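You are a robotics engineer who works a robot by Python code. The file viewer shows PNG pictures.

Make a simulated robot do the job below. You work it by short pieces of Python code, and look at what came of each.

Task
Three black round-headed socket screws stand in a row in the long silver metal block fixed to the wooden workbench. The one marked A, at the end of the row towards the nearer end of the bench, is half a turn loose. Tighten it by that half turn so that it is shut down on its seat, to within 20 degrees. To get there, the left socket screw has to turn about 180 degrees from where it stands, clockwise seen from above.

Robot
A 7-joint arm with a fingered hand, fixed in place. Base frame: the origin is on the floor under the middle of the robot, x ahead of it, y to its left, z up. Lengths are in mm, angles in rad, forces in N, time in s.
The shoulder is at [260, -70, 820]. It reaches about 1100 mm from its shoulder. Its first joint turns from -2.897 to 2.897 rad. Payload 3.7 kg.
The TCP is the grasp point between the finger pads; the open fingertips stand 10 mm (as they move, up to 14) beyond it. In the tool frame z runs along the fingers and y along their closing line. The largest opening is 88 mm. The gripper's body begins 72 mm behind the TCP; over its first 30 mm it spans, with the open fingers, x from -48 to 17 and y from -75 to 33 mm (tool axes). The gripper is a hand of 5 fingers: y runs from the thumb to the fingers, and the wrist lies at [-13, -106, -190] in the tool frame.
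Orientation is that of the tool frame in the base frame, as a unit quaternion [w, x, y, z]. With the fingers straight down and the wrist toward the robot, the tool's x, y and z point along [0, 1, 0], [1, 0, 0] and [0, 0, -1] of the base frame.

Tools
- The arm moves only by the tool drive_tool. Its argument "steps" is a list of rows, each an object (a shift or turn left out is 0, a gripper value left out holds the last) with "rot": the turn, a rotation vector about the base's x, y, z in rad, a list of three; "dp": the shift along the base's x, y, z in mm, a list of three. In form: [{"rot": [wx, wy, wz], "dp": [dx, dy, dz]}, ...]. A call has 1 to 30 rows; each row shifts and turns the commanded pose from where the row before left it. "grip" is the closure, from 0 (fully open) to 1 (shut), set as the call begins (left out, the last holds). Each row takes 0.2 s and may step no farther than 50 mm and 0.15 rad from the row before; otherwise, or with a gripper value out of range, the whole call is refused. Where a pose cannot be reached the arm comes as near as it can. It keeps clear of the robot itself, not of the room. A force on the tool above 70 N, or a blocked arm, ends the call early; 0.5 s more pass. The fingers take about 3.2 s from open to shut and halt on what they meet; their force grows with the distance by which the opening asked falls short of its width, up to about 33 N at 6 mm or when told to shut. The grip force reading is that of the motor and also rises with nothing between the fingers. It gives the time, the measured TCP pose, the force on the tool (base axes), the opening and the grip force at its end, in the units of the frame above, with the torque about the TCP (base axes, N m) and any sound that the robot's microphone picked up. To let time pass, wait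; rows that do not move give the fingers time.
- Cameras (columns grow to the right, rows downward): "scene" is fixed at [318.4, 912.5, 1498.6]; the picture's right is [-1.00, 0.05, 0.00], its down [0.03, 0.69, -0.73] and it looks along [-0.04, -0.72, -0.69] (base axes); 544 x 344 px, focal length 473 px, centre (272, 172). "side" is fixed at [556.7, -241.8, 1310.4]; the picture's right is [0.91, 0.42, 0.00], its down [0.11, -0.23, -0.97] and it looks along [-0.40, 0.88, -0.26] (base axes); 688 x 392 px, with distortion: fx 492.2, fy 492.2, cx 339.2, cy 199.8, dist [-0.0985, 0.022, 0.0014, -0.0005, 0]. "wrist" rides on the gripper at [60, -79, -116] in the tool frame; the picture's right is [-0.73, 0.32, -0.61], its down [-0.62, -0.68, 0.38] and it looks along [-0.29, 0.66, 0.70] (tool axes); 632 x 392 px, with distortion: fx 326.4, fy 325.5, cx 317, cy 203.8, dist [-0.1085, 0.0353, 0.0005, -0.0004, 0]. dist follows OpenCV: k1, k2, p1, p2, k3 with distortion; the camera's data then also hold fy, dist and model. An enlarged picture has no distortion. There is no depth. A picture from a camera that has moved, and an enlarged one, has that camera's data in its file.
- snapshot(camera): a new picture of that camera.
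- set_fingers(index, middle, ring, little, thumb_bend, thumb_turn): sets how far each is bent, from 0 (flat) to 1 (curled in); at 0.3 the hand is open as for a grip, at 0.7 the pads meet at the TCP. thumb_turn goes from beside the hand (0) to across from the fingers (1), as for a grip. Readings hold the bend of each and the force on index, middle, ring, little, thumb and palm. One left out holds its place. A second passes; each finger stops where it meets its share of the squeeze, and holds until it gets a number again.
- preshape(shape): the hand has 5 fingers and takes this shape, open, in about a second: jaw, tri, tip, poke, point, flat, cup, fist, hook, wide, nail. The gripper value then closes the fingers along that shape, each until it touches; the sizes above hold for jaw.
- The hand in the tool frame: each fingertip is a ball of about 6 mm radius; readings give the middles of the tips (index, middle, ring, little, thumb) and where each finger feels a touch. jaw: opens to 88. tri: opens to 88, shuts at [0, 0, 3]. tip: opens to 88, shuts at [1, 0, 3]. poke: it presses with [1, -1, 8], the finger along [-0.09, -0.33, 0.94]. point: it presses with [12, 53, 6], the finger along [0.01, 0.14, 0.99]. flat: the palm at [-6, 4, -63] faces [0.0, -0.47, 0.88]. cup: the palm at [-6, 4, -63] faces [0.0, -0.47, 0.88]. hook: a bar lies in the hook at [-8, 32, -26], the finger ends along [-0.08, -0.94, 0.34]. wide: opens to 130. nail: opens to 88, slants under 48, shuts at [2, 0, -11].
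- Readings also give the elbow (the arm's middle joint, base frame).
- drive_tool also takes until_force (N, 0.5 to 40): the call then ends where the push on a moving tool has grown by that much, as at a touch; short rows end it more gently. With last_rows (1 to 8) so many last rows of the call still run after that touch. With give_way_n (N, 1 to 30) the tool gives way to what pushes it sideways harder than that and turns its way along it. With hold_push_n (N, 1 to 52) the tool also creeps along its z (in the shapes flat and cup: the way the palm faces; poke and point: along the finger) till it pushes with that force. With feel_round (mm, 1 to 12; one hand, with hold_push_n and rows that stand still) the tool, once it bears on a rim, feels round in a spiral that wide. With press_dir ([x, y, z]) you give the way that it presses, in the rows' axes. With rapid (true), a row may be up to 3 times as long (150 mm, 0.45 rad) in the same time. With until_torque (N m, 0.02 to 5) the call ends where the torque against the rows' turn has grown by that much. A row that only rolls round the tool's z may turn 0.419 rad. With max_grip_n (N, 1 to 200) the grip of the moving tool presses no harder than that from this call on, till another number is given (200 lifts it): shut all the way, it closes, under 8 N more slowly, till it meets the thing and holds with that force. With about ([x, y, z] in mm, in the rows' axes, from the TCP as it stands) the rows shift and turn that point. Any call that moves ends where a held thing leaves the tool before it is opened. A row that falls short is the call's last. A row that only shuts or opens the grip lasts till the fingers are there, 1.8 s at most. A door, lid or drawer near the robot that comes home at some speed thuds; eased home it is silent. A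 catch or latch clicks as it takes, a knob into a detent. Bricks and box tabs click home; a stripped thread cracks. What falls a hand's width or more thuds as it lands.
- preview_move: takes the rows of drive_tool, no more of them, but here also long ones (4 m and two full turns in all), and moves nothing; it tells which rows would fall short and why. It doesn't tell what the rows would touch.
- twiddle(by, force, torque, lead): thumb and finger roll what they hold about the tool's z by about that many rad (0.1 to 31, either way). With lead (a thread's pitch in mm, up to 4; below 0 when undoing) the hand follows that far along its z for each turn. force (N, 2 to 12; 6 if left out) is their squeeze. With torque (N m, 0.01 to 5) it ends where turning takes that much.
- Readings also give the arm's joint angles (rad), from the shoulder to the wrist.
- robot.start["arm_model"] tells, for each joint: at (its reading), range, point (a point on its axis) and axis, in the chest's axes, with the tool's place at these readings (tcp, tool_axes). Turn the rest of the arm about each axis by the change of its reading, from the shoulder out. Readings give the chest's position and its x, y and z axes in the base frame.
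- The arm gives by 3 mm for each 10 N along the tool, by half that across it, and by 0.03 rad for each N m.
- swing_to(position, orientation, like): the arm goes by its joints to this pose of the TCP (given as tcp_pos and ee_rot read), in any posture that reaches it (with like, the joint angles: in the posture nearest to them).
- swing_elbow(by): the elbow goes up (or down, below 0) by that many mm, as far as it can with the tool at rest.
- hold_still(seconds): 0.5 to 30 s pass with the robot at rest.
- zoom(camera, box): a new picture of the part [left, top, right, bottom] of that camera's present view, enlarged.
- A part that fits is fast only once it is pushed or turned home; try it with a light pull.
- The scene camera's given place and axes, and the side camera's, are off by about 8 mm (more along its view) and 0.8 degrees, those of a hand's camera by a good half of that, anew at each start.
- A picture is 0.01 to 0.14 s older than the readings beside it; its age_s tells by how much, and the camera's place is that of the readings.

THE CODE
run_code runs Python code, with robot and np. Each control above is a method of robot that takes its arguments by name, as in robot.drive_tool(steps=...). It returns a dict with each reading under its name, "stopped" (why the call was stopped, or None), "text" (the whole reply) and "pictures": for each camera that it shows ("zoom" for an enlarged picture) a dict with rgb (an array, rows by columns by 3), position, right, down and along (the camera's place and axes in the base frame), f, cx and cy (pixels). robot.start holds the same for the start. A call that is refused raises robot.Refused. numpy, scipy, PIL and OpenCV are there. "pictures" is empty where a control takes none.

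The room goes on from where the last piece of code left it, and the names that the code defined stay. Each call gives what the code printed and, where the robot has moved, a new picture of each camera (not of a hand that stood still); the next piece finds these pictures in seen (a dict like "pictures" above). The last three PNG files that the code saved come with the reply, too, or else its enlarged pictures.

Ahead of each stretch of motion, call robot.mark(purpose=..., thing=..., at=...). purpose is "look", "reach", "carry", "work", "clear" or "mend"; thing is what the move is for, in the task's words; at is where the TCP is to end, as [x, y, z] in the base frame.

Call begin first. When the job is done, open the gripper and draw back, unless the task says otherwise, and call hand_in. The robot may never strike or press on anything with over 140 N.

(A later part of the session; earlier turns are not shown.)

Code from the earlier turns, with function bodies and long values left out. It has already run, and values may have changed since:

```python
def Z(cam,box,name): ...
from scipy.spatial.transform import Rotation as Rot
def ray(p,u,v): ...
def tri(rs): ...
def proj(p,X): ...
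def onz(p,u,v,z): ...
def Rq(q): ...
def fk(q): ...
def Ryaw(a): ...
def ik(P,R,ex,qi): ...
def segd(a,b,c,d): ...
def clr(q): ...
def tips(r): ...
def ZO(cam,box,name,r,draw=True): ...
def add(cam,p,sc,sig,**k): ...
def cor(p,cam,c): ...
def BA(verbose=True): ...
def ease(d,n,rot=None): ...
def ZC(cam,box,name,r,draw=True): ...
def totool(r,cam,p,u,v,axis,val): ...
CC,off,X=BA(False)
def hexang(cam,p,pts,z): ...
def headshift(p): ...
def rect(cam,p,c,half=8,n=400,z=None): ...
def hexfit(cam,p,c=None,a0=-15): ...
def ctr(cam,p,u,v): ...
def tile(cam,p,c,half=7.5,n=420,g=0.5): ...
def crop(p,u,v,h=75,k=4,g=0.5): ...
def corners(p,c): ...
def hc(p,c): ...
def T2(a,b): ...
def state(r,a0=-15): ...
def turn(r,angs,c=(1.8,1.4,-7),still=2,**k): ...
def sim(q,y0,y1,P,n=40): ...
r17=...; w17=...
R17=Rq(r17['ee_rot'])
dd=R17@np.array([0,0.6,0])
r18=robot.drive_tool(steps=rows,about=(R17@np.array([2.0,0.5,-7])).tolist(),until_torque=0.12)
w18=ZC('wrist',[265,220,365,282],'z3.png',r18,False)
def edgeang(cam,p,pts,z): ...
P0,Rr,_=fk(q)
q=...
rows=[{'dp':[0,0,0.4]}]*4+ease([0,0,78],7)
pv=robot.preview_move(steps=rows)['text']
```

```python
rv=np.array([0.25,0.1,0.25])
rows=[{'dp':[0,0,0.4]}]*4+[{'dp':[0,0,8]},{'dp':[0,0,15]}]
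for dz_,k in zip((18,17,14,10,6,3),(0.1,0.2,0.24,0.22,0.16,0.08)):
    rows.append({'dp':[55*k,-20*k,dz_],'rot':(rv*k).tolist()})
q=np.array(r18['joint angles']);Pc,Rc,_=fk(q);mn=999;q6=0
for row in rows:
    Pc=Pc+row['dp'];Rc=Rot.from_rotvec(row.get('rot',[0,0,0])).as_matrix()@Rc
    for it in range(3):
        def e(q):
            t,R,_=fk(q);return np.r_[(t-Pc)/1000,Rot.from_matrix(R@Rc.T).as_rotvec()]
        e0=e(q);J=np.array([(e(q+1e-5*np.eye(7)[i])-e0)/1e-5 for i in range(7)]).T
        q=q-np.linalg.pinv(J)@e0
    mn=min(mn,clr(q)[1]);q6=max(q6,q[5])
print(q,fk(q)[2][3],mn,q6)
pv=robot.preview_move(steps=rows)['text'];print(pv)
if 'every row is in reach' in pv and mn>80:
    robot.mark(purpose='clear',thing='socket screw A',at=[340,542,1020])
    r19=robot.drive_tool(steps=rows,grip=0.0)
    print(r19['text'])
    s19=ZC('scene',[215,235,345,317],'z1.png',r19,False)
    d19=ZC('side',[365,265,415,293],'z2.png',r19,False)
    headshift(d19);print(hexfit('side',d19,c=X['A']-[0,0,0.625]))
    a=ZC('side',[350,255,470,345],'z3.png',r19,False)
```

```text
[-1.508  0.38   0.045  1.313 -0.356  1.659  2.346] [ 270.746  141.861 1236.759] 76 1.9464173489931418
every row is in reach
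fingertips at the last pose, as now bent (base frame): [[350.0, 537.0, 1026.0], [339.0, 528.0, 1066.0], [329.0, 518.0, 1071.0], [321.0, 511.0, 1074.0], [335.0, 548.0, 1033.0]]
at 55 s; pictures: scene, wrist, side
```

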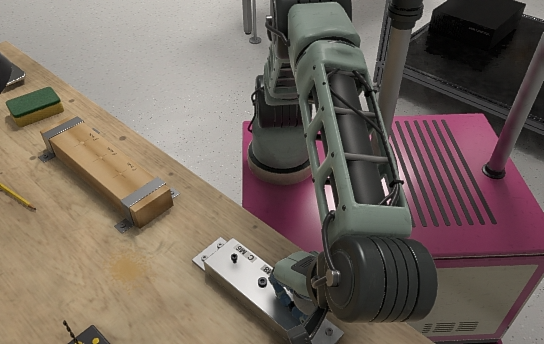

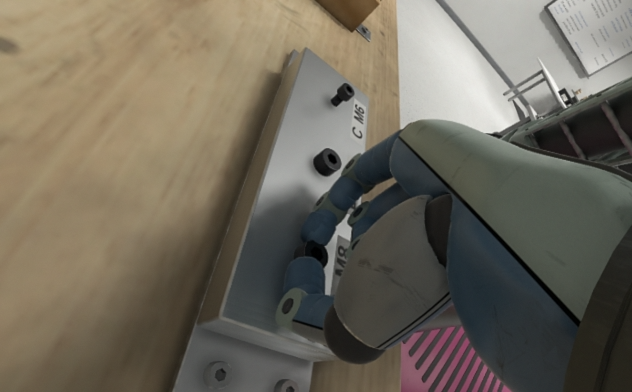

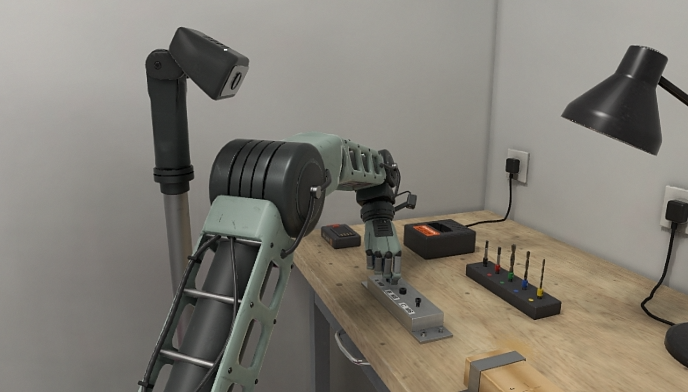

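```python
rv=np.array([0.15,0.1,0.1])
rows=[{'dp':[0,0,0.4]}]*4+[{'dp':[0,0,8]},{'dp':[0,0,15]}]
for dz_,k in zip((18,17,14,10,6,3),(0.1,0.2,0.24,0.22,0.16,0.08)):
    rows.append({'dp':[70*k,-10*k,dz_],'rot':(rv*k).tolist()})
q=np.array(r18['joint angles']);Pc,Rc,_=fk(q);mn=999;q6=0
for row in rows:
    Pc=Pc+row['dp'];Rc=Rot.from_rotvec(row.get('rot',[0,0,0])).as_matrix()@Rc
    for it in range(3):
        def e(q):
            t,R,_=fk(q);return np.r_[(t-Pc)/1000,Rot.from_matrix(R@Rc.T).as_rotvec()]
        e0=e(q);J=np.array([(e(q+1e-5*np.eye(7)[i])-e0)/1e-5 for i in range(7)]).T
        q=q-np.linalg.pinv(J)@e0
    mn=min(mn,clr(q)[1]);q6=max(q6,q[5])
print(q,fk(q)[2][3],mn,q6)
pv=robot.preview_move(steps=rows)['text'];print(pv)
if 'every row is in reach' in pv and mn>80:
    robot.mark(purpose='clear',thing='socket screw A',at=[355,552,1020])
    r19=robot.drive_tool(steps=rows,grip=0.0)
    print(r19['text'])
    s19=ZC('scene',[215,235,345,317],'z1.png',r19,False)
    d19=ZC('side',[365,265,415,293],'z2.png',r19,False)
    headshift(d19);print(hexfit('side',d19,c=X['A']-[0,0,0.625]))
    a=ZC('side',[350,255,470,345],'z3.png',r19,False)
```

```text
[-1.498  0.483  0.019  1.16  -0.327  1.843  2.398] [ 276.9    183.175 1212.865] 97 1.9588215619072933
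every row is in reach
fingertips at the last pose, as now bent (base frame): [[364.0, 546.0, 1027.0], [352.0, 543.0, 1067.0], [341.0, 536.0, 1073.0], [333.0, 530.0, 1077.0], [351.0, 560.0, 1032.0]]
clock: 60.1
tcp_pos: [352.9, 553.3, 1018.1]
ee_rot: [-0.086, 0.942, 0.322, -0.028]
force: [0.2, -0.8, -0.1]
ft_torque: [0.02, 0.0, 0.02]
grip_width: 82.5
gripper_force: 0.0
shape: nail
bend: [0.31, 0.93, 0.95, 0.96, 0.33, 0.97]
finger forces: [0.1, 0.0, 0.0, 0.0, 0.0, 0.0]
fingertips: [[0.2, 49.2, 2.3], [-7.0, -4.5, -40.2], [-21.0, -5.9, -45.1], [-31.3, -6.6, -51.8], [0.6, -50.4, 0.3]]
joint angles: [-1.503, 0.485, 0.016, 1.157, -0.319, 1.845, 2.398]
elbow: [275.8, 185.1, 1212.8]
joints allow a turn about the tool's z of: [0.349, -5.061]
chest position: [261.3, 0.4, 819.4]
chest axes: [[1.0, 0.0, -0.0007], [0.0, 1.0, -0.0009], [0.0007, 0.0009, 1.0]]
shift px A,B [array([-0.126,  4.215]), array([0.173, 0.019])] px/mm 6.817824770852667 A sank mm 0.6183010094724144 deg 178.07069072805533
[  0.106  -0.159 -14.583   2.953   0.122]
at 60 s; pictures: scene, wrist, side, z1.png, z2.png, z3.png
```

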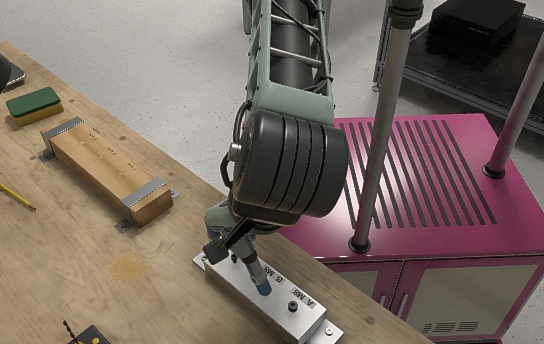

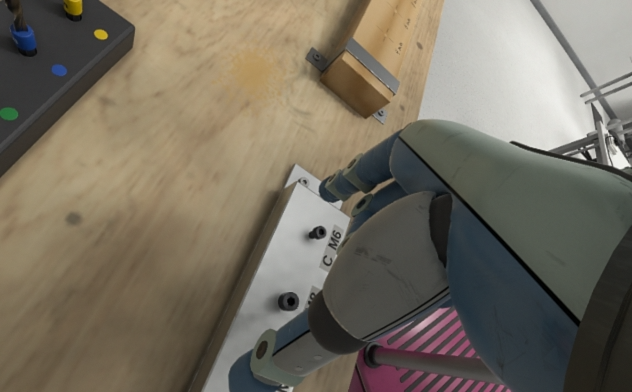

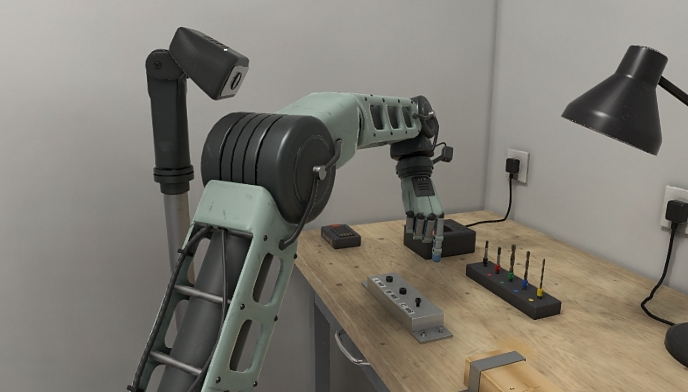

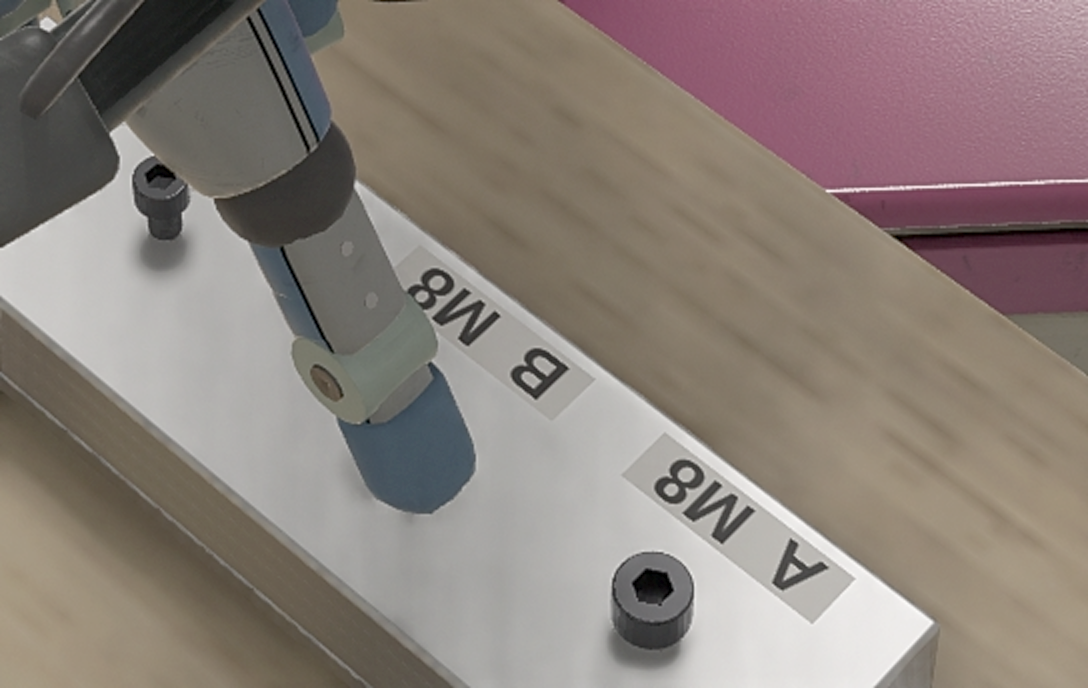

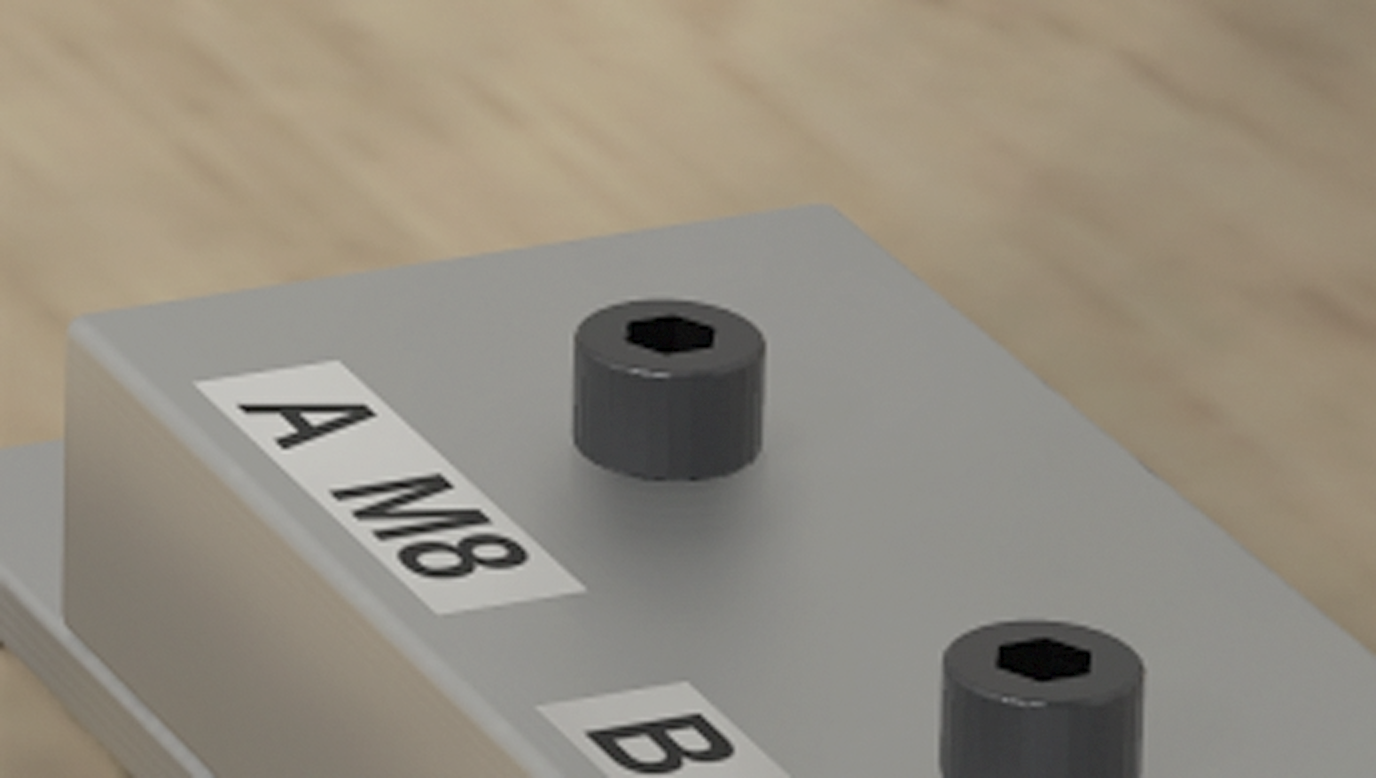

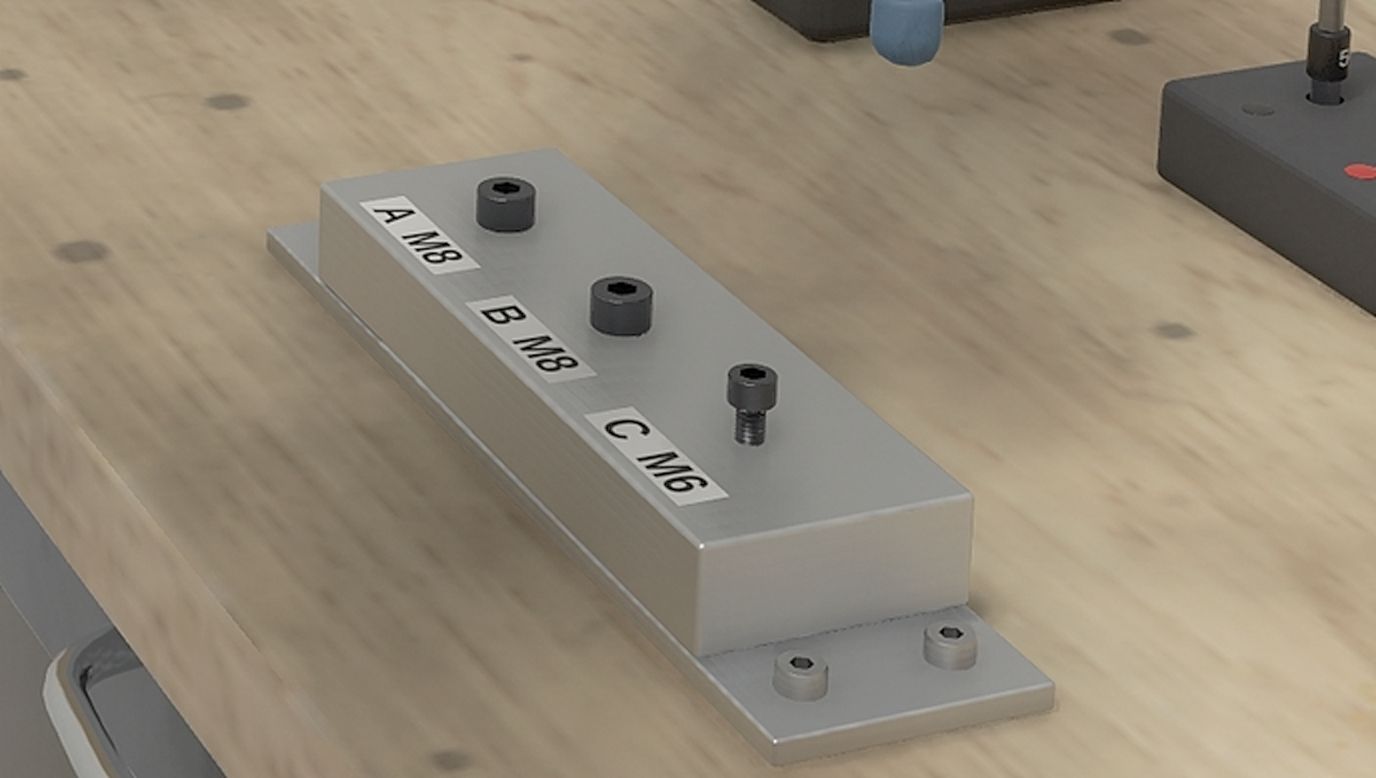

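Request:
hand_in()

```text
Handed in.
```

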